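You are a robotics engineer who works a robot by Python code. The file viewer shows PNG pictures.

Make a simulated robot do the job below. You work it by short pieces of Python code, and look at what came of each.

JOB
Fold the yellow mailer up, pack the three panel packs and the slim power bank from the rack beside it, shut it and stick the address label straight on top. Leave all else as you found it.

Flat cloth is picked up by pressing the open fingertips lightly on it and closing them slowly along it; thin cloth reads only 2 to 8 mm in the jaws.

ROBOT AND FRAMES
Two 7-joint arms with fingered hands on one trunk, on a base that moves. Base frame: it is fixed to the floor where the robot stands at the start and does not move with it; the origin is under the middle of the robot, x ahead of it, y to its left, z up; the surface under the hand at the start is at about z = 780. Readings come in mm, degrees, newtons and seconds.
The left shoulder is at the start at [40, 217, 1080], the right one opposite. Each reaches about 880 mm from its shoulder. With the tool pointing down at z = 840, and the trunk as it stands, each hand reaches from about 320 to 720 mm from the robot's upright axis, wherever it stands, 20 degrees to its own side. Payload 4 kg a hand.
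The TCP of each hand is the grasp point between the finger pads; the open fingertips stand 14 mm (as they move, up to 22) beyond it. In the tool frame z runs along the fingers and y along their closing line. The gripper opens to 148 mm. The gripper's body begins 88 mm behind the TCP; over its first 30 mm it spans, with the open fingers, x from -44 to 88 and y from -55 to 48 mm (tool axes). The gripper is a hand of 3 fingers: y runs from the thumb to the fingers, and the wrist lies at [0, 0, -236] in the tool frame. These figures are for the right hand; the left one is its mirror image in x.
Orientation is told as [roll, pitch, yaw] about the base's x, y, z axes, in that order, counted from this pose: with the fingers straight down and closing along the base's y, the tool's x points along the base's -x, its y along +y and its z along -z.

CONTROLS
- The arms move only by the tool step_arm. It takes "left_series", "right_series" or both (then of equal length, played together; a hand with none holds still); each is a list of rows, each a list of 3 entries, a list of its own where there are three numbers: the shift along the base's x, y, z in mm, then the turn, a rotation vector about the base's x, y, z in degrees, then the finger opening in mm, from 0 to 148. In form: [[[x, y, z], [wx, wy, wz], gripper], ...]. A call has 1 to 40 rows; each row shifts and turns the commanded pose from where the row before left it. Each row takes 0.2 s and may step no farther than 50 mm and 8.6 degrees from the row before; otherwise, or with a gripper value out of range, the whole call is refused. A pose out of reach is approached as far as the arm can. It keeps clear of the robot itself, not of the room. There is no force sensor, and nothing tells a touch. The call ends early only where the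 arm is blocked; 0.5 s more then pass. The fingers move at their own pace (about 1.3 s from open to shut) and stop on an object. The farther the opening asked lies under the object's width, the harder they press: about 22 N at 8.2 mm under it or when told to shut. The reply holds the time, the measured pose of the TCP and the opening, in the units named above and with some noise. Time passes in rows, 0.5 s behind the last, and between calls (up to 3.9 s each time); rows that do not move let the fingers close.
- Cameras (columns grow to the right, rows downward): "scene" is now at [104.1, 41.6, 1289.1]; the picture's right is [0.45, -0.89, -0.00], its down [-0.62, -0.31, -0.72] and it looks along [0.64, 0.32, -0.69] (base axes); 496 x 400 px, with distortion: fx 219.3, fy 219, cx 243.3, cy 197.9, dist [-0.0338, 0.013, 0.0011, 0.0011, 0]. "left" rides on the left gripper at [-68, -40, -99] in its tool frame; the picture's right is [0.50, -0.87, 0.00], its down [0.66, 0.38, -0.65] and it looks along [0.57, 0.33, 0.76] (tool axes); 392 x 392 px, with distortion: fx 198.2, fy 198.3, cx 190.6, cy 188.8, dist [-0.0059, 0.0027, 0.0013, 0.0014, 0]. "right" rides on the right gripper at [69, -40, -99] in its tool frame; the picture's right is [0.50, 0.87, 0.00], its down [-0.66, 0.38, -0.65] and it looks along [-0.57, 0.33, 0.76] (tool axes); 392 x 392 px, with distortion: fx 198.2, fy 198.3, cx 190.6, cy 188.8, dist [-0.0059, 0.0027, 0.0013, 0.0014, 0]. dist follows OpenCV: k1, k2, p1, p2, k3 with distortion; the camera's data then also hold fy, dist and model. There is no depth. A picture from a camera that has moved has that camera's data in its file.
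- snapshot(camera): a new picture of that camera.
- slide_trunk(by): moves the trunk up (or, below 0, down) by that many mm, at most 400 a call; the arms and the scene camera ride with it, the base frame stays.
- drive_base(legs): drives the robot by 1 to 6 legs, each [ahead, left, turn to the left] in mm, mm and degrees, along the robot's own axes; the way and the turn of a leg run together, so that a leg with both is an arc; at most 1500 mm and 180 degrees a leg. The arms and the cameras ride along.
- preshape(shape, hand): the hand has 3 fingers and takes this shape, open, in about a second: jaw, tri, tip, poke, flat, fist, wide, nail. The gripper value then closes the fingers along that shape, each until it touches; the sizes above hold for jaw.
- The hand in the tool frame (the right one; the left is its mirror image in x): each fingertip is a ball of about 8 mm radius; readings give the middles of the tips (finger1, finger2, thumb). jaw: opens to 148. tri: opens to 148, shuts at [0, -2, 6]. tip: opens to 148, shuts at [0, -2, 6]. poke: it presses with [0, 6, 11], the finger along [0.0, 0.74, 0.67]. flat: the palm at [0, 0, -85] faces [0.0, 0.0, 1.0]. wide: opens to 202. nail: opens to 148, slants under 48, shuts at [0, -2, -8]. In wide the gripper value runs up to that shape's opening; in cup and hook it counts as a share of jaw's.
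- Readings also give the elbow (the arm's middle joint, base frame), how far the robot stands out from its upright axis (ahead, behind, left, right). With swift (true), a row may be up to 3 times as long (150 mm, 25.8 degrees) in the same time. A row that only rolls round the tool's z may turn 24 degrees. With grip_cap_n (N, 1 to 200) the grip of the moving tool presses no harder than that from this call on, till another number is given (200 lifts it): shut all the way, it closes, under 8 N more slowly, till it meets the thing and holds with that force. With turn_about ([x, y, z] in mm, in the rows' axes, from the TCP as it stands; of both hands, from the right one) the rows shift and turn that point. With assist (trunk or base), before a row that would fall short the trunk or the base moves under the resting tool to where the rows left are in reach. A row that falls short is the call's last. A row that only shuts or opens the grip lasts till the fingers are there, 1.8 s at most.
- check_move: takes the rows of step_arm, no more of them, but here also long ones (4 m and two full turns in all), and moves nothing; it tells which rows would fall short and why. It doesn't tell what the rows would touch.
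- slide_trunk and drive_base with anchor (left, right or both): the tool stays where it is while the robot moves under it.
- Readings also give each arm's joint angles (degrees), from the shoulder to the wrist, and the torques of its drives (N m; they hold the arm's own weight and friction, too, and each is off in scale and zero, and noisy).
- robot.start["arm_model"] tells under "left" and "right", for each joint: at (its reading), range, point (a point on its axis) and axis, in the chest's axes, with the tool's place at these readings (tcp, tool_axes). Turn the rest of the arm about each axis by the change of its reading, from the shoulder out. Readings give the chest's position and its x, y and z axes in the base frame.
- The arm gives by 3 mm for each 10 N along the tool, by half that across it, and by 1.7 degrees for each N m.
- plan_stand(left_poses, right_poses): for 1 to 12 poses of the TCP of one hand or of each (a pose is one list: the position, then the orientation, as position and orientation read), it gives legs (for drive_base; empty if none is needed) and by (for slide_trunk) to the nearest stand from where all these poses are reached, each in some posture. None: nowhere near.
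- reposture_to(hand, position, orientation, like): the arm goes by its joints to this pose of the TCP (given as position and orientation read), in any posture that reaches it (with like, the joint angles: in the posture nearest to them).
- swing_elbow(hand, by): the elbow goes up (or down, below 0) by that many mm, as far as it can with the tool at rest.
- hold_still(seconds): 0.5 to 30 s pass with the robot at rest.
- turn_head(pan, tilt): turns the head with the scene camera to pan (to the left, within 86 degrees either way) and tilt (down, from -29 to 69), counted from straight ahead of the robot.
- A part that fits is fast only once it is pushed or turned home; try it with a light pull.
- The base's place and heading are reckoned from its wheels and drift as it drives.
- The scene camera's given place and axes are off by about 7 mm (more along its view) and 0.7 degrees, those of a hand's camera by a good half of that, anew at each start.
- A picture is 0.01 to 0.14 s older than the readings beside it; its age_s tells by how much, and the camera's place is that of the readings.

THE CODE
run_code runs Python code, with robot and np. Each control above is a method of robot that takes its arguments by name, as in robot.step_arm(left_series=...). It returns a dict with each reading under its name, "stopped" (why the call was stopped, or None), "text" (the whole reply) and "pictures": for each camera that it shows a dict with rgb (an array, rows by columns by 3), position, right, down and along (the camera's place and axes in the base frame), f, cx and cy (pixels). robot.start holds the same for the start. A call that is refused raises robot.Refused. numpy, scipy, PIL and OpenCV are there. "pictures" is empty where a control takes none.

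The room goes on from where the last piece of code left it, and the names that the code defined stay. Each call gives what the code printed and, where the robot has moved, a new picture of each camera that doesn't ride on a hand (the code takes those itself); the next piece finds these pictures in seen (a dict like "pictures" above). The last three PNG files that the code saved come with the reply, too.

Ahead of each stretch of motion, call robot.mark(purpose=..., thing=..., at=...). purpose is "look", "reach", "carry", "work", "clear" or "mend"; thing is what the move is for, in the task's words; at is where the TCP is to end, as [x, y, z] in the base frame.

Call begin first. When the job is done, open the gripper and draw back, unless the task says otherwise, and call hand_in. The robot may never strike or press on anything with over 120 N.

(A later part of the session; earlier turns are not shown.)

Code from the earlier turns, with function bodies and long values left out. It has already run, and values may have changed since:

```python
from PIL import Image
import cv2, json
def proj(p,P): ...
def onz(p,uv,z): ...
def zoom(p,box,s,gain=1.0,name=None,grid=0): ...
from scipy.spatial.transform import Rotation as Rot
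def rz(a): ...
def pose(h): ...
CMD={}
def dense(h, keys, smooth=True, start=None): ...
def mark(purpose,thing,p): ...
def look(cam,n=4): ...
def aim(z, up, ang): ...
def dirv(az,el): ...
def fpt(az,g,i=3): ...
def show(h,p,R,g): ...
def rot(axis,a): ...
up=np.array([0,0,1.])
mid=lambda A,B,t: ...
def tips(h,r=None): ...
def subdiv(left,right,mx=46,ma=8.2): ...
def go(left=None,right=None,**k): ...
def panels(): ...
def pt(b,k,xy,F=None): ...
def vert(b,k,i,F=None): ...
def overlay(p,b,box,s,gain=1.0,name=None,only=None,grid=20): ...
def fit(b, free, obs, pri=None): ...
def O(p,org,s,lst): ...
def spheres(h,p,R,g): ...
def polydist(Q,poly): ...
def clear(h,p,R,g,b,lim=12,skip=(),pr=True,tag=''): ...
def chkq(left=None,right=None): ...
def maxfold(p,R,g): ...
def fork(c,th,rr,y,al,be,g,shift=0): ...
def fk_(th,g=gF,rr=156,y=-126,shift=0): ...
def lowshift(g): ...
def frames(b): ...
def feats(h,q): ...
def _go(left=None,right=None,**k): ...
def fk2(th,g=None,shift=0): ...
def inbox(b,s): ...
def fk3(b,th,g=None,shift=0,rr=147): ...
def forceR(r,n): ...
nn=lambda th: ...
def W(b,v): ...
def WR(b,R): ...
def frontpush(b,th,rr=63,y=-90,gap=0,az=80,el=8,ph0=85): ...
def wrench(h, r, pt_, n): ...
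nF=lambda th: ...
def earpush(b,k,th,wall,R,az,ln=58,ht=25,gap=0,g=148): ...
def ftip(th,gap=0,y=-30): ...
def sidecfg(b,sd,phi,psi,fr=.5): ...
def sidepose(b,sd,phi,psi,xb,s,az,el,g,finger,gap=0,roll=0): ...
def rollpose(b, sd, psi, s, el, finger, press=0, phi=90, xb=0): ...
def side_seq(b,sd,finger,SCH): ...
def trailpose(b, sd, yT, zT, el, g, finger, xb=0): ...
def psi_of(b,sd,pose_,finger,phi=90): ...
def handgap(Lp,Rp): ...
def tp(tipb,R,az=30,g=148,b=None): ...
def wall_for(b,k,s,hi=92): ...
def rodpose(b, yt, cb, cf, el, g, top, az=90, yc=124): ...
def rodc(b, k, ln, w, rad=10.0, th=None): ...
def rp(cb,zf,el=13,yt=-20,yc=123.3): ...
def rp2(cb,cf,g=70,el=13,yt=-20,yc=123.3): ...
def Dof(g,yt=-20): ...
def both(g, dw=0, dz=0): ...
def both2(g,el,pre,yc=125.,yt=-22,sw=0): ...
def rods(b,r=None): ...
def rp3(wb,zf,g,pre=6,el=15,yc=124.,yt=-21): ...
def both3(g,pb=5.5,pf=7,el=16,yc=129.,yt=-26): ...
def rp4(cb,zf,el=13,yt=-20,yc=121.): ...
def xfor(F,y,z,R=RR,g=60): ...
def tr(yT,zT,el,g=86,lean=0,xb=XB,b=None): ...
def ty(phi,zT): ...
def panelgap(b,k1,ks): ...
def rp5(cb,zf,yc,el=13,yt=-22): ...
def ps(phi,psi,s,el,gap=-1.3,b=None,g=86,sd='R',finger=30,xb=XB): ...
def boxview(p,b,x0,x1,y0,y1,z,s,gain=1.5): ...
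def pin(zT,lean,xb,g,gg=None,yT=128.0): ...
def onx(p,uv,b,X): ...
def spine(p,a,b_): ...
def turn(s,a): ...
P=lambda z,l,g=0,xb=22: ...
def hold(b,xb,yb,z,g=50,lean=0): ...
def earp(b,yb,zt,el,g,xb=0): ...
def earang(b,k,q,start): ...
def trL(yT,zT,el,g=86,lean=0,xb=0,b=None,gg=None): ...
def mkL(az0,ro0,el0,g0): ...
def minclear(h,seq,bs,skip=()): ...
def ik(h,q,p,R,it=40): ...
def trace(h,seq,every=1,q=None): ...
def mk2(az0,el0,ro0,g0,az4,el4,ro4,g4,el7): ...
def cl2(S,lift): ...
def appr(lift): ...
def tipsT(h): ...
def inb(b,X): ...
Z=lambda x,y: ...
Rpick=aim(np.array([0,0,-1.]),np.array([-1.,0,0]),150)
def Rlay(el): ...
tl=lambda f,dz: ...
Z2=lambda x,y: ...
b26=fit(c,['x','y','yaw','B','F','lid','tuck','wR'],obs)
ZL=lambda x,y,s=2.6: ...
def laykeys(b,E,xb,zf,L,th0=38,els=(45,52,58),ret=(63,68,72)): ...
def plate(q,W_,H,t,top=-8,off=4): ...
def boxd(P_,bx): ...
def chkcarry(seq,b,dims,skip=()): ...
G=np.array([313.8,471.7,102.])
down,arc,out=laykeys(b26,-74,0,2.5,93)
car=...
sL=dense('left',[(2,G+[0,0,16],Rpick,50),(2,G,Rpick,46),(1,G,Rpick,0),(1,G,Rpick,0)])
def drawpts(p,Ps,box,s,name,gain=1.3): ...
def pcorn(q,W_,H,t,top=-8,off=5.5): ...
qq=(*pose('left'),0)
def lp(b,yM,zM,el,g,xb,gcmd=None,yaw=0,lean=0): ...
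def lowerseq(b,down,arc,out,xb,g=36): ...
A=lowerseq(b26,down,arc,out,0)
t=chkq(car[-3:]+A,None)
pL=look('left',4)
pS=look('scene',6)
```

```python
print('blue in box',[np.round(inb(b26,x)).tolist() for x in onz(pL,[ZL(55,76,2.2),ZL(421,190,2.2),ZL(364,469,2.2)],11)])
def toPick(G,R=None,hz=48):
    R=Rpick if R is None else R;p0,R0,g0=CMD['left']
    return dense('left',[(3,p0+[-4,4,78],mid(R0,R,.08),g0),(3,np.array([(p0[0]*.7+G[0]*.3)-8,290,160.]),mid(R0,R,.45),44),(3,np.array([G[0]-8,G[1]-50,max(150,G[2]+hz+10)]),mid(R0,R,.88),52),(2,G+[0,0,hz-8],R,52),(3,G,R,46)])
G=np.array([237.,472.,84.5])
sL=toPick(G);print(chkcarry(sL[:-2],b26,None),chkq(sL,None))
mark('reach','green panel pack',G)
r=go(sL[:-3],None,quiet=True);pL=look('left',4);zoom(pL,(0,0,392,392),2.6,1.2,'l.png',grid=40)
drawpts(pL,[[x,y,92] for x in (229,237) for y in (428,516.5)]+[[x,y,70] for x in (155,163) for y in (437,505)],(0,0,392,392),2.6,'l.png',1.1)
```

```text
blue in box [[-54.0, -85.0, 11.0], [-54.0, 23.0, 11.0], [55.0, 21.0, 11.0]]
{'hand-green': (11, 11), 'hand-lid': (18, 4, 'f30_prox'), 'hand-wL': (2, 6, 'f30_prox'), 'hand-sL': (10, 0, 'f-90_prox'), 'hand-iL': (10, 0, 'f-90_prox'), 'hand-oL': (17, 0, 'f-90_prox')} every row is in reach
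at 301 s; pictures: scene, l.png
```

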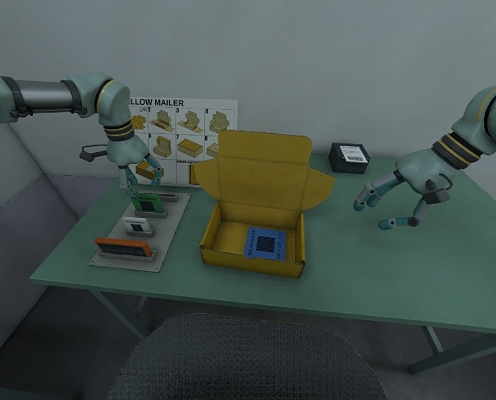

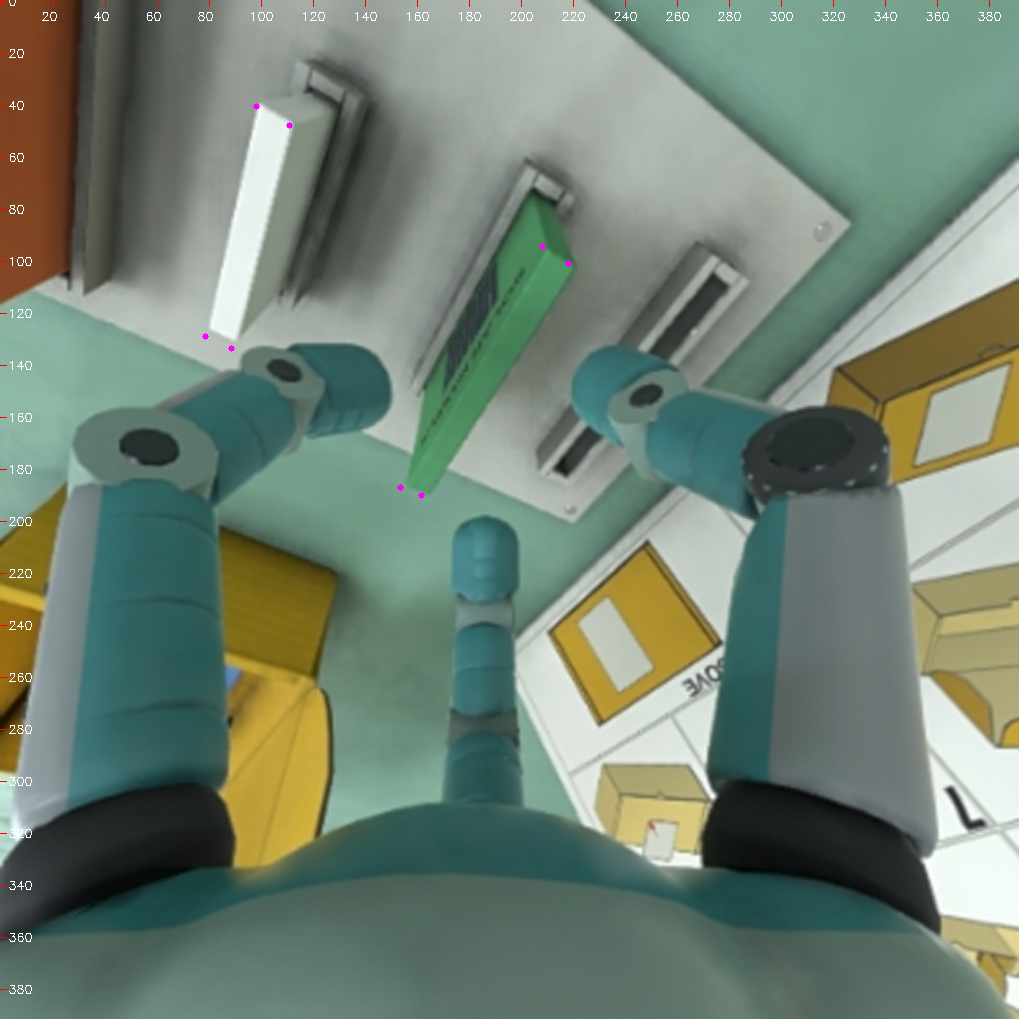

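```python
pCard2=pL
G=np.array([238.5,472.,84.5])
def pack(name,G,dims,E,xb,zf,L,skip,dry=False,els=(45,52,58),ret=(63,68,70)):
    down,arc,out=laykeys(b26,E,xb,zf,L,els=els,ret=ret);D=[lp(b26,*k,10,xb,0) for k in down];Rl=D[0][1]
    H=dims[1]
    car=dense('left',[(3,G+[0,0,32],Rpick,0),(2,G+[-8-(G[0]>200)*14,-8,84],mid(Rpick,Rl,.08),0),(4,np.array([min(165,G[0]+10),385,95+H]),mid(Rpick,Rl,.45),0),(4,np.array([158,255,95+H]),mid(Rpick,Rl,.85),0),(3,*D[0]),(2,*D[1]),(3,*D[2])],start=(G,Rpick,0))
    A=lowerseq(b26,down,arc,out,xb)
    pick=dense('left',[(2,G+[0,0,12],Rpick,50),(2,G,Rpick,46)])+[(G,Rpick,0)]*2
    print(chkcarry(car[2:],b26,dims,skip=skip),chkcarry(A,b26,None,skip=skip),np.round(down[-1]),np.round(arc[-1]));t=chkq(pick+car+A,None);print(t)
    if dry or 'every' not in t: return
    mark('reach',name,G);r=go(pick,None,grip_cap_n=16,quiet=True);print('gap',r['left_finger_gap'],r['left_fingertips'])
    assert r['left_finger_gap']>3
    mark('carry',name,A[7][0]);r=go(car+A,None)
pack('green panel pack',G,(89,89,8.5),-66,0,11,75,('blue','green'))
pL=look('left',4);zoom(pL,(0,0,392,392),2.2,1.2,'l.png',grid=40);pS=look('scene',6);zoom(pS,(82,130,330,290),4,1.3,'s.png',grid=20);
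```

```text
{'item-rack': (14, 0), 'hand-sL': (6, 18, 'body'), 'hand-iL': (6, 18, 'body'), 'hand-oL': (10, 18, 'body')} {'hand-sL': (11, 0, 'body'), 'hand-iL': (11, 0, 'body'), 'hand-oL': (15, 0, 'body')} [-2. 52. 38.] [ 9. 22. 58.]
every row is in reach
gap 6.3 [[-12.7, 7.8, 6.8], [5.7, 2.7, 5.6], [0.0, -7.7, 5.1]]
t 315.0 stopped: None
left at [156.4 168.6  31.6] err [ 1.3 -2.4  0.5] rot err [0.1 0.2 0. ] gap 34.0 
   tips [[-22.5, 12.8, 6.6], [21.8, 13.3, 6.1], [0.2, -26.1, 6.1]] 
   q [119.8, 11.5, -145.7, 104.7, -50.4, 27.3, 170.3] tau [19.78, -0.2, 4.33, -1.9, -0.15, -0.22, 0.13] elbow [ 42.8 407.2 459.7]
right at [ 145.1 -103.4  180.2] err [-1.5 -1.3 -0.6] rot err [-0.3  0.  -0. ] gap 48.0 
   tips [[27.5, 16.5, 6.4], [-27.3, 17.0, 6.2], [0.3, -32.8, 5.8]] 
   q [79.8, 55.9, -56.7, 105.7, 144.1, -115.8, 53.9] tau [12.64, 1.07, 5.72, -0.35, 0.35, 0.32, -0.06] elbow [ -55.6 -370.7  276.3]
at 315 s; pictures: scene, l.png, s.png
```

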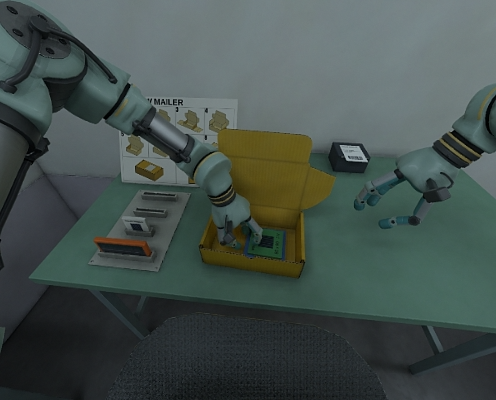

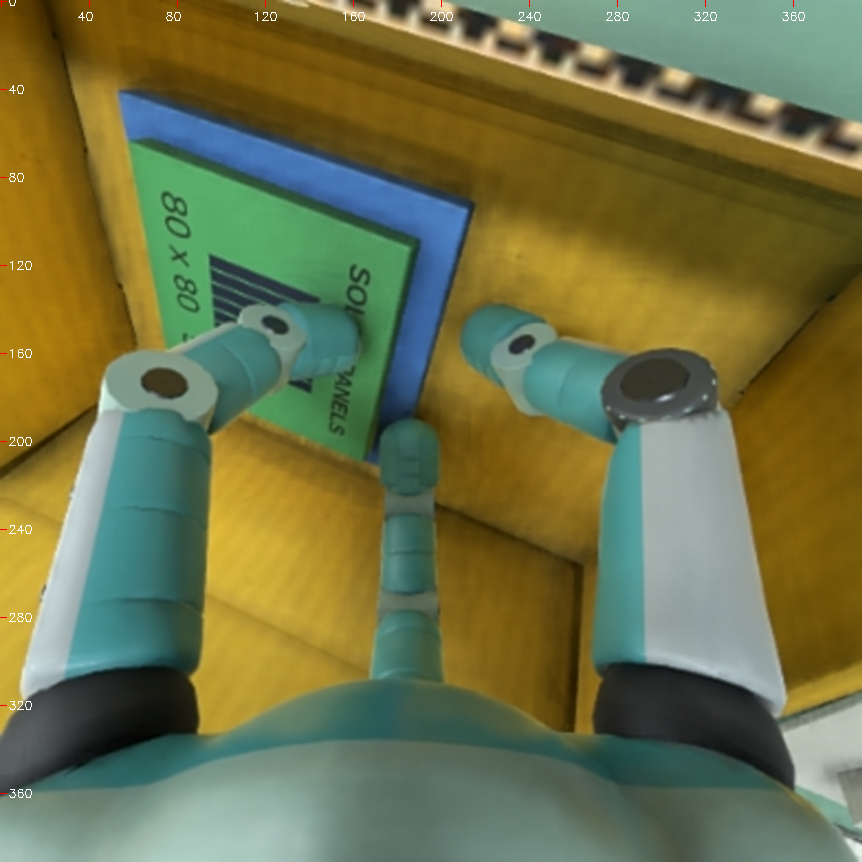

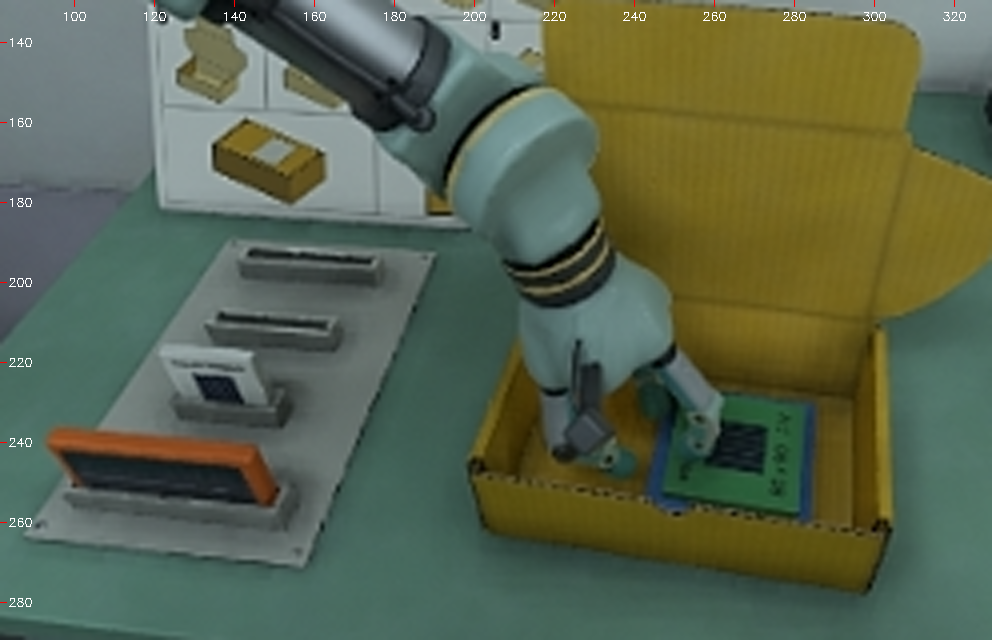

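```python
print('green in box',[np.round(inb(b26,x)).tolist() for x in onz(pL,[ZL(129,142,2.2),ZL(414,243,2.2),ZL(364,460,2.2)],19.5)])
Rp2=aim(np.array([0,0,-1.]),np.array([1.,0,0]),-90)
def fp(b,xM,zM,el,g,yb,gcmd=None):
    R=WR(b,aim(dirv(0,el),np.cos(np.radians(el))*up+np.sin(np.radians(el))*np.array([1.,0,0]),-90))
    return W(b,[xM,yb,zM])-R@(fpt(30,g)+fpt(150,g))/2,R,(g if gcmd is None else gcmd)
def plate(q,W_,H,t,top=-8,off=4,fa=None):
    fa=FA if fa is None else fa
    p,R,g=q;n=np.array([np.cos(np.radians(fa)),np.sin(np.radians(fa)),0]);u=np.cross([0,0,1.],n)
    return np.array([p+R@(n*(off+s*t/2)+u*a*W_/2+[0,0,top+h*H]) for s in (-1,1) for a in np.linspace(-1,1,7) for h in np.linspace(0,1,7)])
FA=-90
E,L,zf,yb=30,52,19.5,-22
M=lambda th:(E-L*np.cos(np.radians(th))-8*np.sin(np.radians(th)),zf+L*np.sin(np.radians(th))-8*np.cos(np.radians(th)))
x,z=M(46)
D=[fp(b26,x-10,z+80,52,8,yb,0),fp(b26,x-2,z+28,47,8,yb,0),fp(b26,x,z+1,46,8,yb,0)]
A0=[fp(b26,*M(40),50,8,yb,0),fp(b26,*M(34),54,8,yb,0)]
A1=[fp(b26,*M(32),56,34,yb),fp(b26,*M(31),57,34,yb)]
A2=dense('left',[(2,*fp(b26,*M(22),63,34,yb)),(2,*fp(b26,M(22)[0]-9,zf+10.5,71,34,yb)),(2,*fp(b26,M(22)[0]-18,zf+10.5,79,34,yb)),(2,*fp(b26,M(22)[0]-25,zf+11.5,85,34,yb))],start=A1[-1])
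Gb=np.array([85.5-5,469.5,62.])
def toPick(G,R=None,hz=48):
    R=Rpick if R is None else R;p0,R0,g0=CMD['left']
    return dense('left',[(3,p0+[-6,4,80],mid(R0,R,.08),g0),(3,np.array([min(135,p0[0]*.6+G[0]*.4),290,150.]),mid(R0,R,.45),44),(3,np.array([G[0]-2,G[1]-50,max(135,G[2]+hz+10)]),mid(R0,R,.88),54),(2,G+[0,0,hz-8],R,56)])
sL=toPick(Gb,Rp2);pick=dense('left',[(2,Gb+[0,0,12],Rp2,54),(2,Gb,Rp2,50)],start=sL[-1])+[(Gb,Rp2,0)]*2
Rl=D[0][1]
car=dense('left',[(3,Gb+[0,0,32],Rp2,0),(2,Gb+[2,-14,90],mid(Rp2,Rl,.1),0),(4,np.array([105,310,175.]),mid(Rp2,Rl,.55),0),(4,np.array([122,160,168.]),mid(Rp2,Rl,.95),0),(2,*D[0]),(2,*D[1]),(3,*D[2])],start=(Gb,Rp2,0))
print(chkcarry(sL+pick,b26,None,skip=('blue','green','bank')));print(chkcarry(car[2:],b26,(135,66,11),skip=('blue','green','bank')));print(chkcarry(A0+A1+A2,b26,None,skip=('blue','green','bank')))
print(chkq(sL+pick+car+A0+A1+A2,None));print(np.round(trace('left',sL+pick+car+A0+A1+A2)[::6]))
```

```text
green in box [[-44.0, -74.0, 20.0], [-42.0, 14.0, 20.0], [45.0, 11.0, 20.0]]
{'hand-white': (18, 14)}
{'item-rack': (14, 0), 'hand-F': (11, 17, 'f150_prox')}
{'hand-F': (9, 0, 'f150_prox')}
every row is in reach
[[ 122.   13. -143.  105.  -50.   33.  165.    0.]
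 [ 130.   25. -138.  105.  -58.   59.  117.    0.]
 [ 135.   37. -142.  113.  -72.   70.   73.    0.]
 [ 139.   51. -147.  120.  -91.   76.   35.    0.]
 [ 130.   55. -147.  120. -100.   72.   31.    0.]
 [ 143.   56. -143.  122.  -96.   81.   27.    0.]
 [ 134.   22. -125.  135. -119.   68.   90.    0.]
 [ 120.   -3. -129.  128. -151.   81.  118.    0.]
 [ 116.   -1. -130.  122. -142.   72.  112.    0.]
 [ 115.    3. -127.  111. -110.   60.   88.    0.]]
at 315 s; pictures: scene
```

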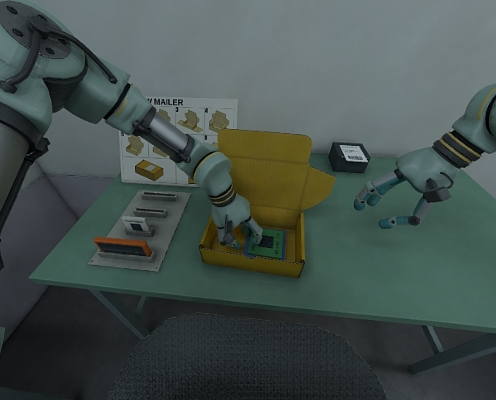

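```python
mark('reach','slim power bank',Gb)
r=go(sL,None);pL=look('left',6)
drawpts(pL,[[x,y,69] for x in (80,91) for y in (402,537)]+[[x,y,70] for x in (155.5,163.5) for y in (439,505.5)],(0,0,392,392),2.6,'l.png',1.1)
```

```text
t 320.3 stopped: None
left at [ 81.4 469.3 102.6] err [ 0.9 -0.2  0.6] rot err [-0.1 -0.1 -0.2] gap 56.0 
   tips [[-31.0, 18.3, 6.3], [31.3, 18.5, 5.8], [0.6, -35.0, 6.9]] 
   q [122.6, 63.0, -124.1, 120.0, -108.3, 94.5, 23.1] tau [12.42, -6.75, 7.5, -0.87, -0.15, -0.1, 0.1] elbow [-114.1  668.   388.1]
right at [ 146.2 -101.9  180.2] err [-0.4  0.2 -0.7] rot err [-0.2 -0.  -0. ] gap 48.0 
   tips [[27.5, 16.5, 6.4], [-27.3, 17.0, 6.2], [0.3, -32.8, 5.8]] 
   q [79.9, 55.8, -56.7, 105.5, 144.3, -115.9, 53.8] tau [12.53, 2.02, 5.1, -0.04, 0.33, 0.36, 0.01] elbow [ -55.8 -370.9  275. ]
at 320 s; pictures: scene, l.png
```

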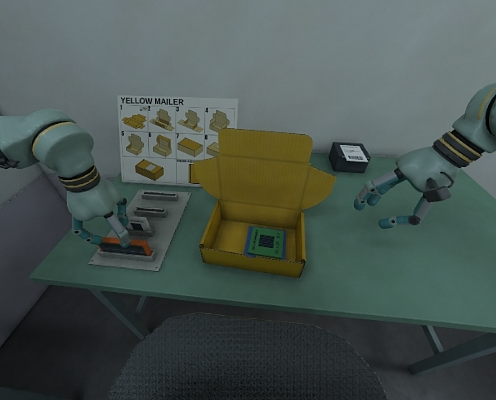

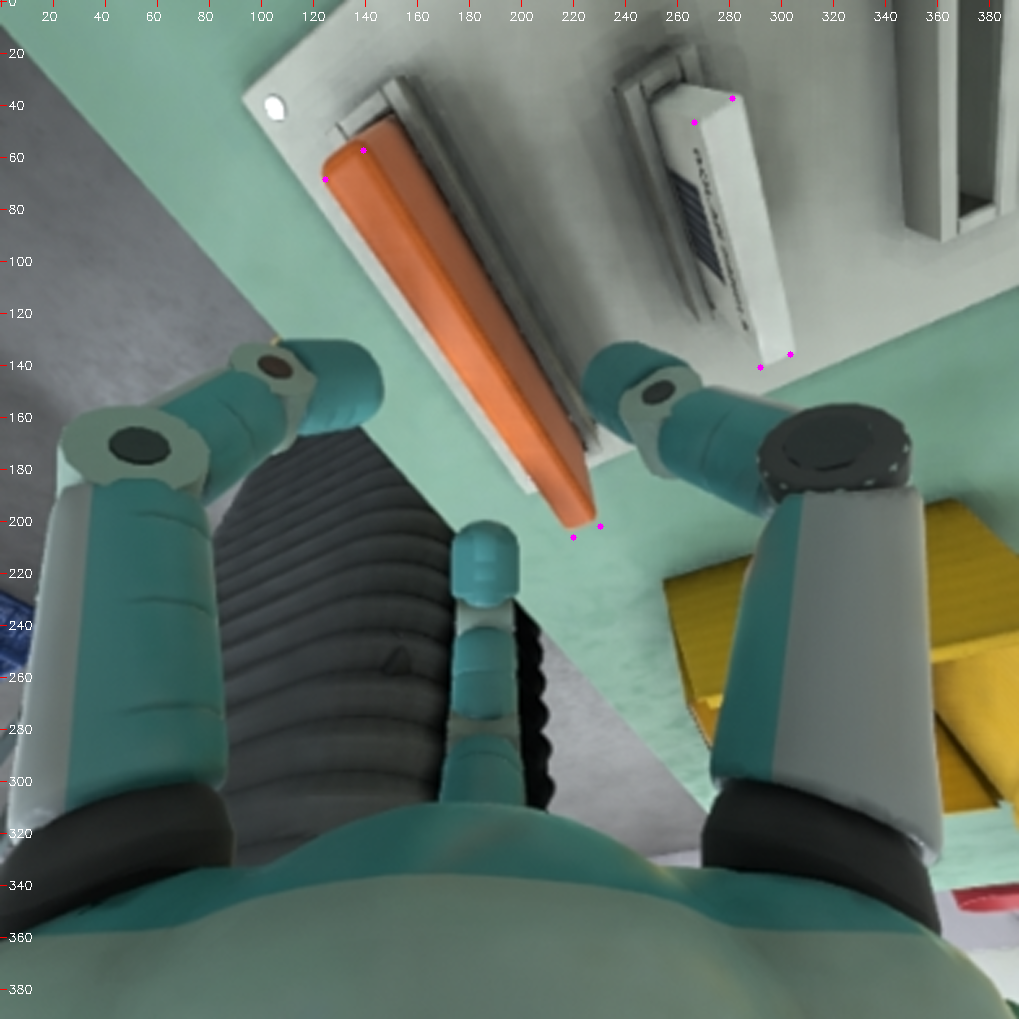

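```python
Gb=np.array([80.5,472,60.5])
pick=dense('left',[(2,Gb+[0,0,12],Rp2,54),(2,Gb,Rp2,50)])+[(Gb,Rp2,0)]*2
car=dense('left',[(3,Gb+[0,0,32],Rp2,0),(2,Gb+[2,-14,90],mid(Rp2,Rl,.1),0),(4,np.array([105,310,175.]),mid(Rp2,Rl,.55),0),(4,np.array([122,160,168.]),mid(Rp2,Rl,.95),0),(2,*D[0]),(2,*D[1]),(3,*D[2])],start=(Gb,Rp2,0))
t=chkq(pick+car+A0+A1+A2,None);print(t);assert 'every' in t
r=go(pick,None,grip_cap_n=24,quiet=True);print(r['left_finger_gap'],r['left_fingertips']);assert r['left_finger_gap']>4
mark('carry','slim power bank',A2[1][0])
r=go(car[:-3],None)
pL=look('left',4);pS=look('scene',6);qq=(*pose('left'),0)
drawpts(pL,pcorn(qq,135,66,11,-8.5,6),(0,0,392,392),2.2,'l.png');drawpts(pS,pcorn(qq,135,66,11,-8.5,6),(150,130,330,290),5,'s.png')
```

```text
every row is in reach
14.8 [[-4.3, 6.7, 4.9], [8.9, 6.7, 3.2], [-0.3, -18.4, 5.7]]
t 328.2 stopped: None
left at [142.9 120.4  86.9] err [-0.4 -2.3 -0.9] rot err [ 0.2  0.  -0.3] gap 13.9 
   tips [[-2.3, 7.1, 4.7], [6.6, 8.1, 1.6], [-0.1, -16.8, 5.5]] 
   q [110.2, 3.9, -118.0, 128.3, -157.8, 97.9, 100.1] tau [18.33, 2.28, 6.42, -0.48, -0.72, 0.04, 0.07] elbow [ 65.1 348.7 416.3]
right at [ 146.3 -104.9  180.1] err [-0.4 -2.9 -0.7] rot err [-0.2  0.  -0.1] gap 48.0 
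   tips [[27.5, 16.5, 6.4], [-27.3, 17.0, 6.2], [0.3, -32.8, 5.8]] 
   q [80.1, 55.8, -56.8, 105.6, 144.4, -116.0, 54.1] tau [12.92, 2.23, 5.75, 0.18, 0.3, 0.38, 0.06] elbow [ -55.8 -370.9  275. ]
at 328 s; pictures: scene, l.png, s.png
```

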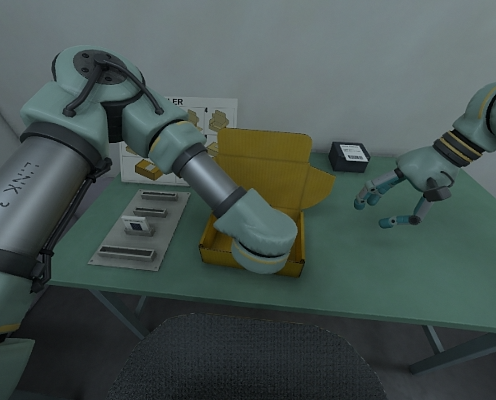

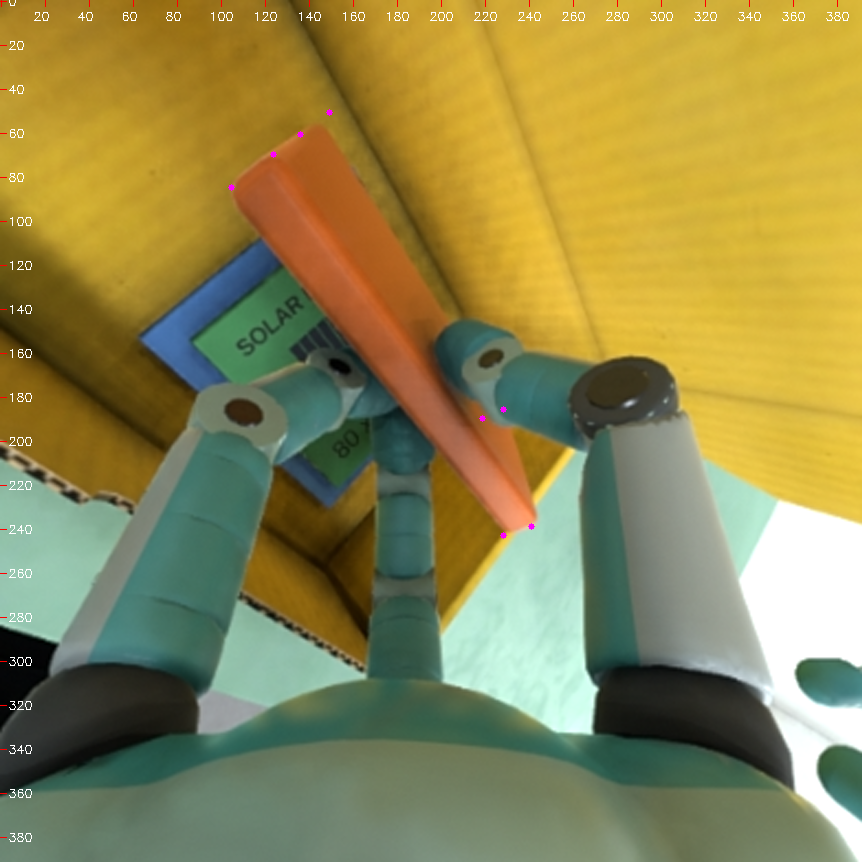

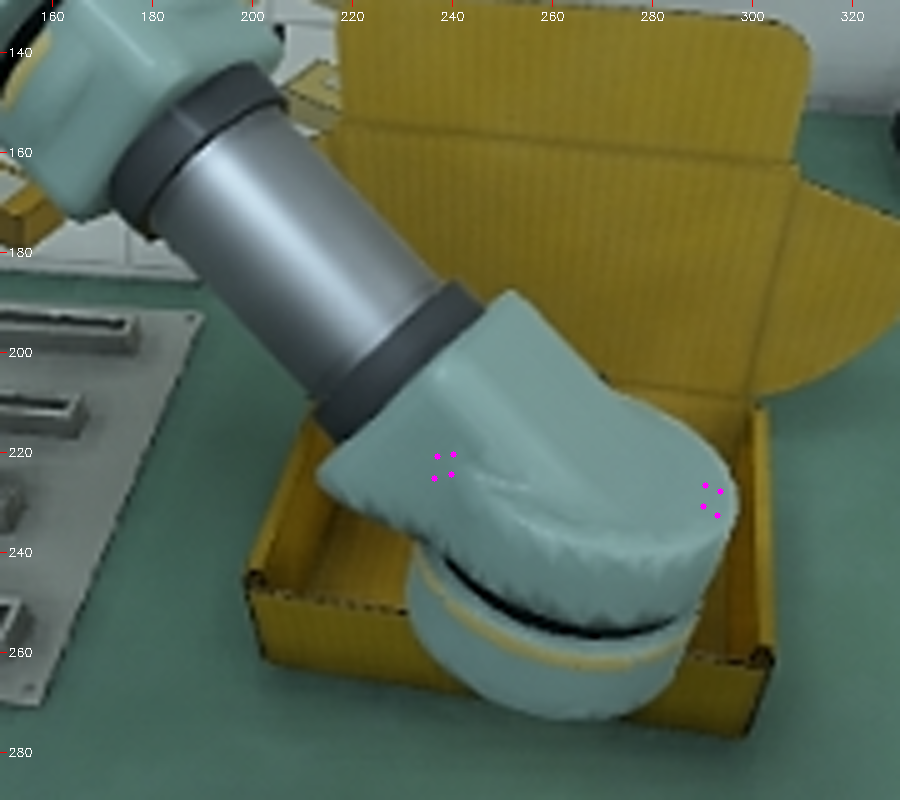

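```python
r=go(car[-3:],None,quiet=True)
r=go(A0+A1+A2,None,grip_cap_n=10)
pL=look('left',4);zoom(pL,(0,0,392,392),2.2,1.2,'l.png',grid=40);pS=look('scene',6);zoom(pS,(150,130,330,290),5,1.3,'s.png',grid=20);
```

```text
t 332.6 stopped: None
left at [124.  121.5  45. ] err [ 1.4 -2.3  6.9] rot err [-0.2 -0.9 -0.1] gap 33.5 
   tips [[-18.3, 10.6, 4.3], [16.8, 9.9, 4.3], [0.3, -18.9, 3.5]] 
   q [101.9, 10.5, -108.5, 105.5, -113.4, 84.4, 66.2] tau [12.14, -0.93, 2.11, 0.48, 0.5, 0.24, 0.08] elbow [ 76.2 390.3 365.7]
right at [ 145.5 -103.2  181.1] err [-1.1 -1.1  0.2] rot err [-0.2 -0.1  0. ] gap 48.0 
   tips [[27.5, 16.5, 6.4], [-27.3, 17.0, 6.2], [0.3, -32.8, 5.8]] 
   q [79.8, 55.8, -56.7, 105.6, 144.2, -115.9, 53.9] tau [12.84, 2.1, 5.83, -0.09, 0.42, 0.31, -0.03] elbow [ -55.8 -370.9  275. ]
at 333 s; pictures: scene, l.png, s.png
```

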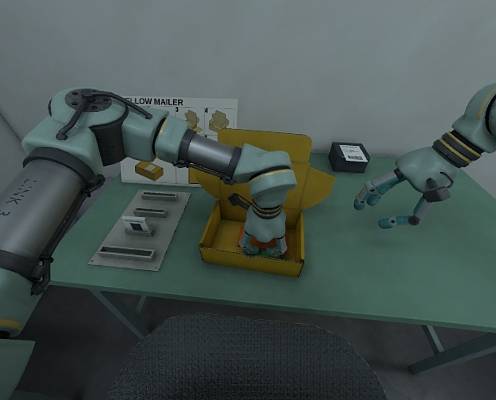

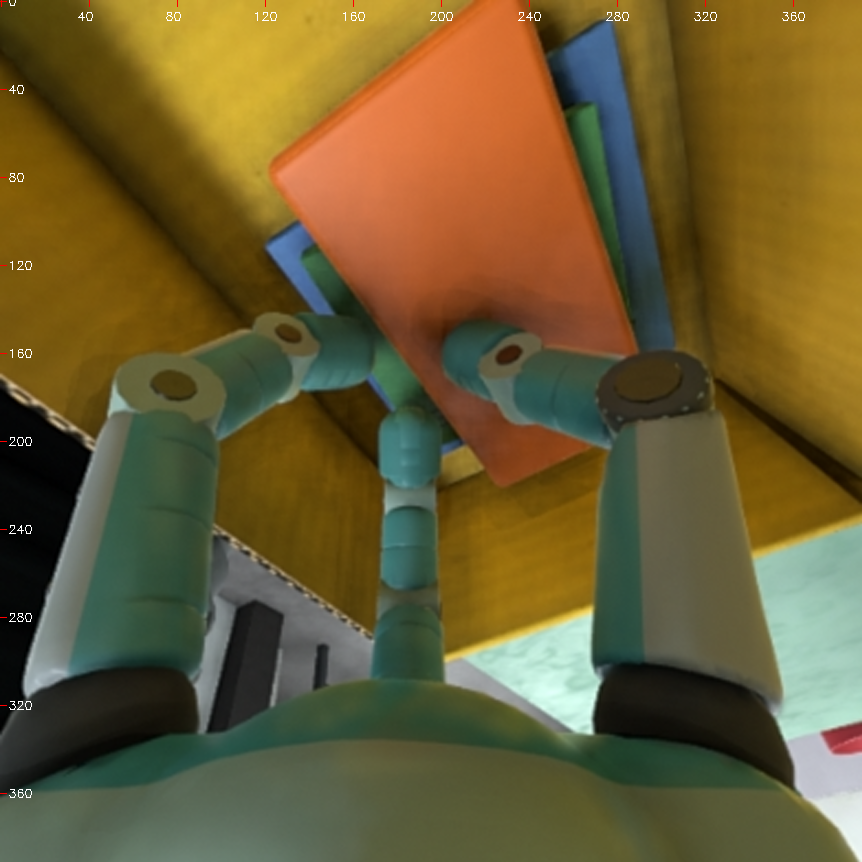

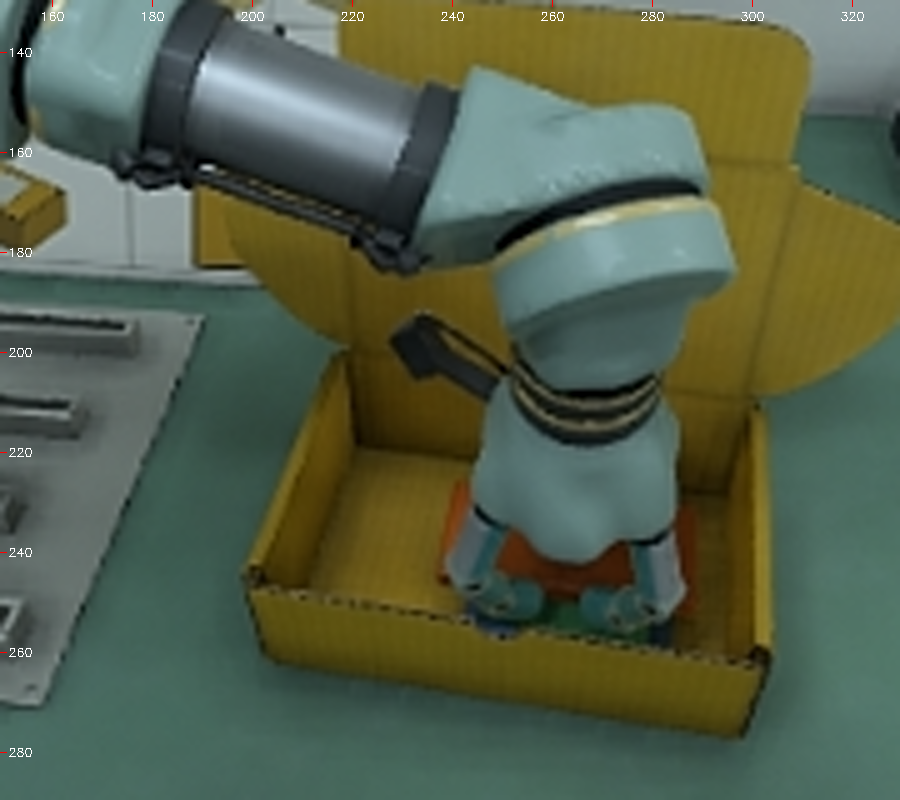

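```python
print('bank in box',[np.round(inb(b26,x)).tolist() for x in onz(pL,[ZL(266,168,2.2),ZL(503,490,2.2),ZL(636,345,2.2)],30)])
FA=150
G=np.array([165.,472.5,62.5]);p0,R0,g0=CMD['left']
sL=dense('left',[(3,p0+[4,4,84],mid(R0,Rpick,.08),40),(3,np.array([130,290,150.]),mid(R0,Rpick,.45),46),(3,np.array([G[0]-6,G[1]-50,130]),mid(R0,Rpick,.88),52),(2,G+[0,0,40],Rpick,52)])
print(chkcarry(sL,b26,None,skip=('blue','green','bank')),chkq(sL,None))
mark('reach','white panel pack',G);r=go(sL,None,quiet=True)
pL=look('left',4);drawpts(pL,[[x,y,70] for x in (157,165) for y in (439,506)],(0,0,392,392),2.2,'l.png',1.1)
pS=look('scene',6);overlay(pS,b26,(150,110,350,290),5,1.3,'s.png')
print(chkcarry(sL[-1:],b26,None));pack('white panel pack',G,(67,67,8.5),-48,4,30.5,53,('blue','green','white','bank'),dry=True)
```

```text
bank in box [[-31.0, 42.0, 30.0], [-29.0, -96.0, 30.0], [36.0, -58.0, 30.0]]
{} every row is in reach
{}
{'item-rack': (14, 0), 'hand-sL': (11, 18, 'body'), 'hand-iL': (11, 18, 'body'), 'hand-oL': (14, 18, 'body')} {'hand-tuck': (18, 9, 'wrist'), 'hand-sL': (15, 0, 'body'), 'hand-iL': (15, 0, 'body'), 'hand-oL': (19, 0, 'body')} [-1. 58. 38.] [ 4. 42. 58.]
every row is in reach
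at 337 s; pictures: scene, l.png, s.png
```

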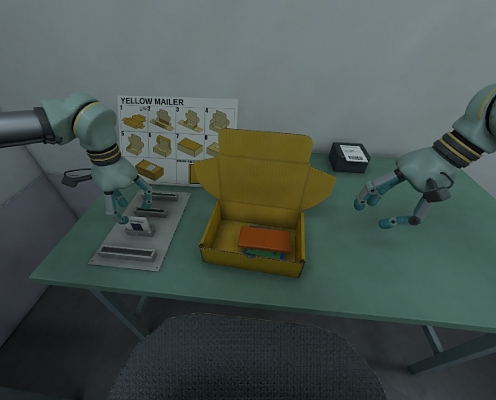

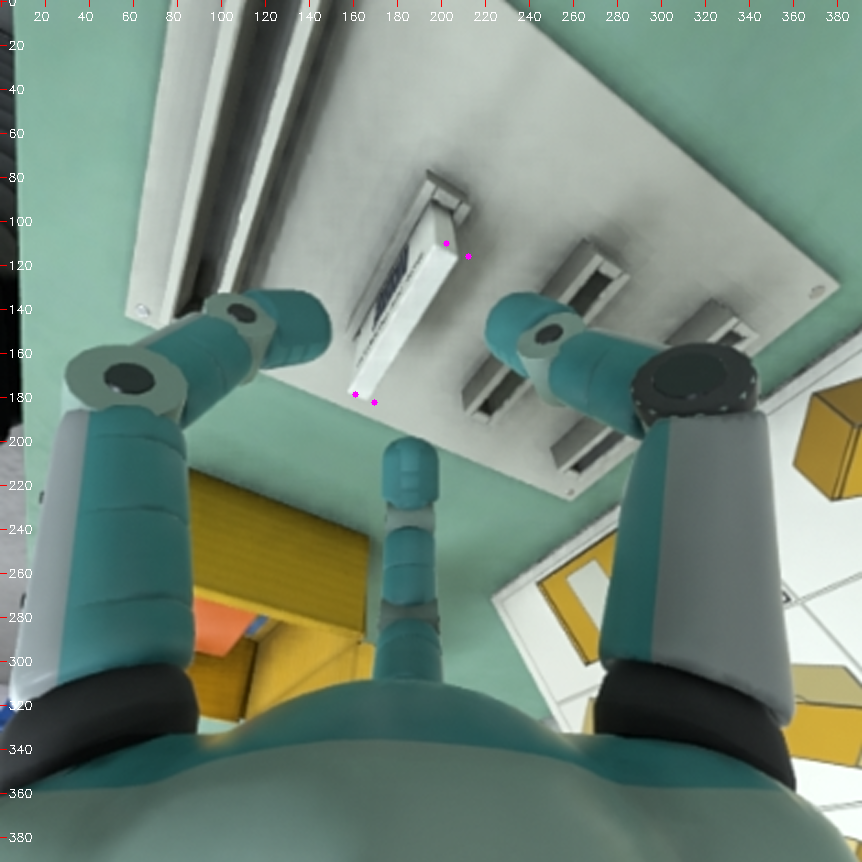

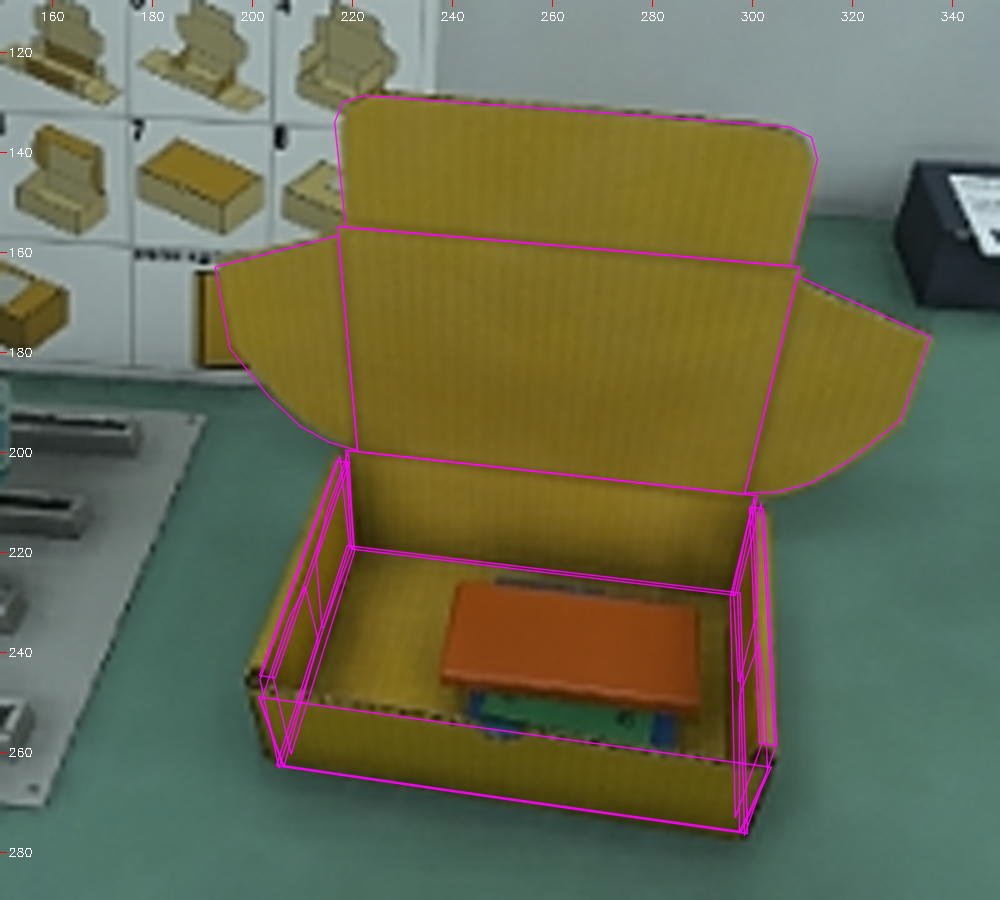

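```python
G=np.array([162.5,472.,62.5])
pack('white panel pack',G,(67,67,8.5),-48,3,30.5,53,('blue','green','white','bank'),ret=(62,66,68))
pL=look('left',4);zoom(pL,(0,0,392,392),2.2,1.2,'l.png',grid=40);pS=look('scene',6);zoom(pS,(82,130,330,290),4,1.3,'s.png',grid=20);
```

```text
{'item-rack': (14, 0), 'hand-sL': (11, 18, 'body'), 'hand-iL': (11, 18, 'body'), 'hand-oL': (14, 18, 'body')} {'hand-tuck': (19, 9, 'wrist'), 'hand-sL': (15, 0, 'body'), 'hand-iL': (15, 0, 'body'), 'hand-oL': (19, 0, 'body')} [-1. 58. 38.] [ 4. 42. 58.]
every row is in reach
gap 8.2 [[-13.1, 8.0, 6.0], [6.7, 0.9, 4.2], [-0.2, -9.3, 4.0]]
t 350.8 stopped: None
left at [160.4 163.6  55. ] err [ 2.5 -3.4  4.1] rot err [0. 0. 0.] gap 37.0 
   tips [[-23.3, 14.2, 5.8], [21.5, 12.1, 6.2], [-0.2, -27.7, 5.4]] 
   q [120.2, 14.4, -141.7, 103.4, -51.0, 32.4, 167.8] tau [15.56, -1.0, 2.17, -1.06, -0.39, 0.14, 0.02] elbow [ 40.1 425.4 459.3]
right at [ 145.7 -103.1  181.1] err [-0.9 -1.   0.2] rot err [-0.2 -0.   0. ] gap 48.0 
   tips [[27.5, 16.5, 6.4], [-27.3, 17.0, 6.2], [0.3, -32.8, 5.8]] 
   q [79.7, 55.8, -56.7, 105.6, 144.1, -115.8, 53.8] tau [12.71, 2.03, 5.56, -0.3, 0.39, 0.3, -0.01] elbow [ -54.6 -368.4  275.6]
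at 351 s; pictures: scene, l.png, s.png
```

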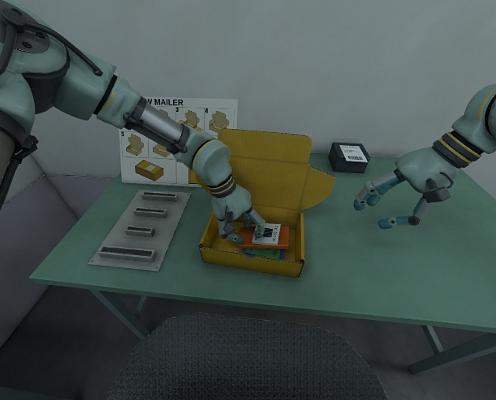

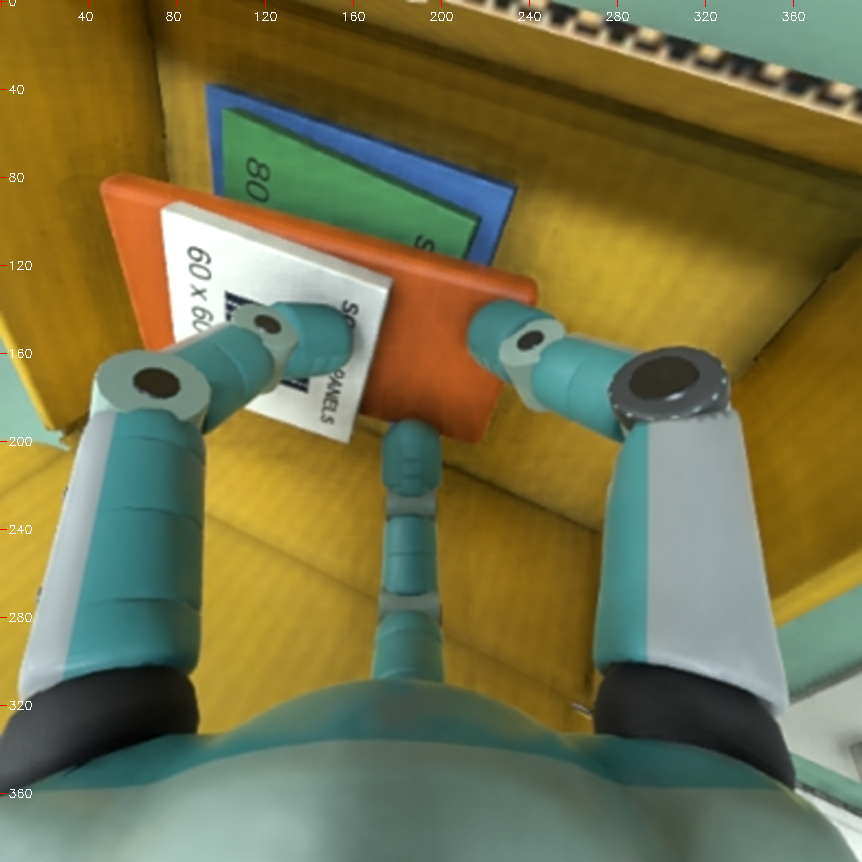

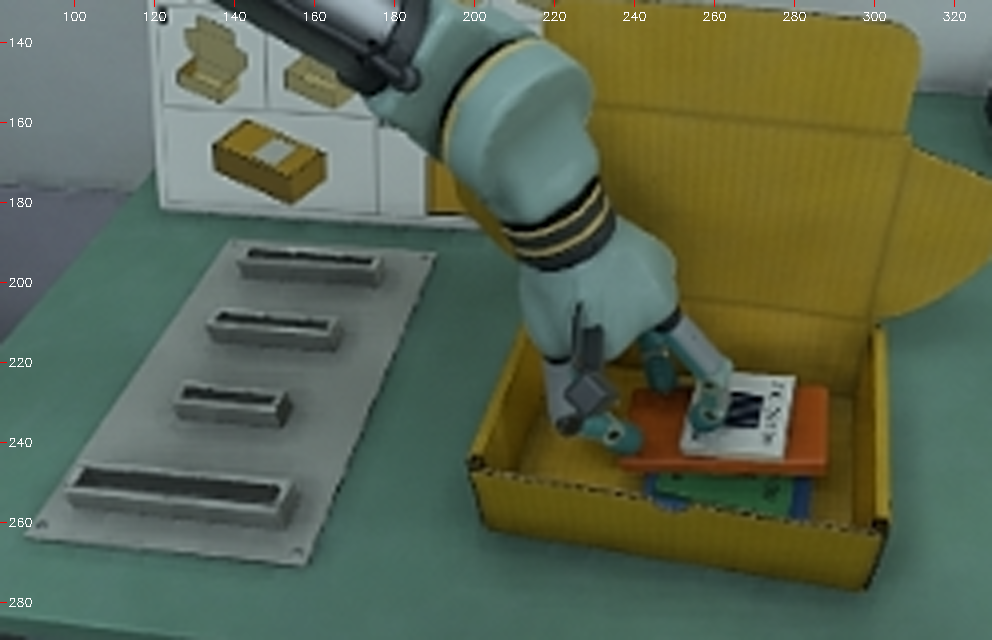

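```python
b27=dict(b26);b27.update(y=145.5,x=157.5)
def lidcfg(b,lam=None,al=None,tau=None):
    c=dict(b)
    if lam is not None: c['lid']=lam+90-b['B']
    if al is not None: c['wL']=c['wR']=al
    if tau is not None: c['tuck']=tau
    return c
def wingpose(b,sd,lam,al,be,el,g=0,d=48,u=98,back=0,side=0):
    t=1 if sd=='L' else -1;c=lidcfg(b,lam,al);X=pt(c,'w'+sd,(151.7+u,t*(108.5+d),-1.25))
    cb,sb=np.cos(np.radians(be)),np.sin(np.radians(be));h=np.array([sb,-t*cb,0]);n=np.array([-cb,-t*sb,0])
    z=h*np.cos(np.radians(el))-up*np.sin(np.radians(el));R=WR(b,aim(z,n,30 if sd=='L' else 150));n=rz(b['yaw'])@n
    return X-(4+back)*R[:,2]-(3+side)*n,R,g
def tuckpose(b,tau,roll,g=0,d=46,yb=90,el=-4,back=0,lam=0.3,side=0):
    c=lidcfg(b,lam,None,tau);X=pt(c,'tuck',(299.7+d,yb,-1.25))
    n=np.array([-np.cos(np.radians(roll)),0,-np.sin(np.radians(roll))]);R=WR(b,aim(dirv(-90,el),n,150));n=rz(b['yaw'])@n
    return X-(4+back)*R[:,2]-(3+side)*n,R,g
def shift(s,D): return (s[0]+D,s[1],s[2])
TK=[(3,3),(15,22),(30,40),(45,55),(60,70),(75,84),(90,98),(105,110),(120,120),(135,128)]
tk=[tuckpose(b27,a,ro) for a,ro in TK]
for q,(a,ro) in zip(tk,TK): clear('left',q[0],q[1],8,lidcfg(b27,.3,None,a),lim=12,skip=('tuck',),tag=str(a))
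WK=[(0,0,10,20),(0,12,24,20),(0,25,36,21),(0,40,47,22),(0,55,57,23),(0,70,66,24),(0,85,73,25),(0,98,77,25),(12,99,77,23),(24,98,77,20),(36,96,77,17),(47,94,77,14)]
for sd,h in (('L','left'),('R','right')):
    ws=[wingpose(b27,sd,*k) for k in WK]
    if sd=='L':
        for q,k in zip(ws,WK): clear(h,q[0],q[1],8,lidcfg(b27,k[0],k[1],72),lim=14,skip=('w'+sd,),tag=str(k))
    for D in (0,70):
        p0,R0,g0=CMD[h];Dv=np.array([D,0,0.])
        pre=[(p0+[0,0,100],R0,40),tuckpose(b27,3,3,40,back=60)]+tk if sd=='L' else [(p0,rot(R0[:,2],a)@R0,40) for a in ()]
        if sd=='R':
            Rw=ws[0][1];print('right turn',np.round(Rot.from_matrix(Rw@R0.T).as_rotvec(degrees=True)),np.round(Rot.from_matrix(R0.T@Rw).as_rotvec(degrees=True)))
        o=trace(h,[shift(s,Dv) for s in pre+ws]);print(h,D,'\n',np.round(o[list(range(0,len(o),7))+[-1]]))
```

```text
3 left [247. 235. 270.] {}
15 left [237. 235. 269.] {'wL': 'cam 9'}
30 left [226. 236. 265.] {'wL': 'cam 1'}
45 left [216. 237. 258.] {'wL': 'cam 1'}
60 left [208. 237. 249.] {'wL': 'cam 7'}
75 left [203. 237. 238.] {}
90 left [200. 237. 226.] {'wL': 'body 12'}
105 left [201. 237. 214.] {'wL': 'body 9'}
120 left [206. 237. 203.] {'wL': 'body 6'}
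135 left [213. 237. 193.] {'lid': 'f150_mid 4', 'wL': 'f150_prox -4'}
(0, 0, 10, 20) left [253. 301. 175.] {}
(0, 12, 24, 20) left [242. 301. 175.] {}
(0, 25, 36, 21) left [231. 299. 175.] {}
(0, 40, 47, 22) left [219. 292. 175.] {}
(0, 55, 57, 23) left [209. 283. 175.] {}
(0, 70, 66, 24) left [202. 272. 175.] {}
(0, 85, 73, 25) left [198. 260. 175.] {}
(0, 98, 77, 25) left [198. 249. 175.] {}
(12, 99, 77, 23) left [178. 249. 163.] {}
(24, 98, 77, 20) left [162. 251. 147.] {}
(36, 96, 77, 17) left [149. 253. 128.] {}
(47, 94, 77, 14) left [141. 255. 109.] {'eFL': 'f150_mid 6', 'tuck': 'f30_prox 9', 'oL': 'f150_mid 2', 'sL': 'f150_mid 2', 'iL': 'f150_tip 7'}
left 0 
 [[ 123.   16. -140.  104.  -50.   36.  166.    0.]
 [ 120.   44. -126.  107.  -43.   34.  124.    0.]
 [  89.   49.  -98.   74.  -17.   77.   32.    0.]
 [  85.   46.  -92.   77.  -15.   73.    3.    0.]
 [  78.   49.  -84.   85.  -19.   69.  -43.    0.]
 [  70.   48.  -78.   82.  -25.   71.  -88.    0.]
 [  81.   60.  -86.   97.  -46.   41.  -46.    0.]
 [  75.   60.  -79.  136. -164.   59.   77.   16.]
 [ 118.  -23. -147.  144. -164.  131.  172.  170.]
 [ 118.  -23. -147.  144. -164.  131.  172.  170.]]
left 70 
 [[ 121.   16. -139.   98.  -49.   40.  161.    0.]
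 [ 114.   38. -122.   89.  -38.   44.  111.    0.]
 [  89.   35.  -99.   45.  -22.   96.   25.    0.]
 [  86.   32.  -94.   49.  -20.   92.   -3.    0.]
 [  81.   38.  -87.   61.  -23.   84.  -49.    0.]
 [  75.   36.  -81.   58.  -29.   87.  -94.    0.]
 [  83.   50.  -87.   78.  -43.   51.  -56.    0.]
 [ 124.   40. -147.  121.   -3.  -38.  -11.    0.]
 [ 104.   29. -146.  136.   17. -103.   14.    0.]
 [ 104.   29. -146.  136.   17. -103.   14.    0.]]
right turn [  29.  121. -114.] [ 34.  55. 156.]
right 0 
 [[  80.   54.  -59.  102.  146. -116.   59.    0.]
 [  82.   49.  -68.   80.  163. -112.   93.    0.]
 [  72.   50.  -63.   79.  163.  -93.  129.    0.]
 [  69.   59.  -69.  101.  141.  -45.  168.    0.]
 [ 125.   43. -146.  140.  158.   59.  136.    0.]
 [ 108.    9. -147.  144.  128.  144.  120.   35.]
 [  97.   14. -143.  144.   99.  164.   91.   26.]]
right turn [  29.  121. -114.] [ 34.  55. 156.]
right 70 
 [[  80.   54.  -59.  101.  146. -116.   59.    0.]
 [  83.   44.  -69.   72.  164. -116.   91.    0.]
 [  73.   40.  -57.   61.  163. -105.  131.    0.]
 [  69.   48.  -62.   82.  143.  -58.  168.    0.]
 [ 124.   38. -147.  125.  158.   46.  147.    0.]
 [ 113.   14. -147.  138.  146.  113.  137.    0.]
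 [ 106.   14. -147.  138.  134.  124.  129.    0.]]
at 351 s; pictures: none, as the robot has not moved
```

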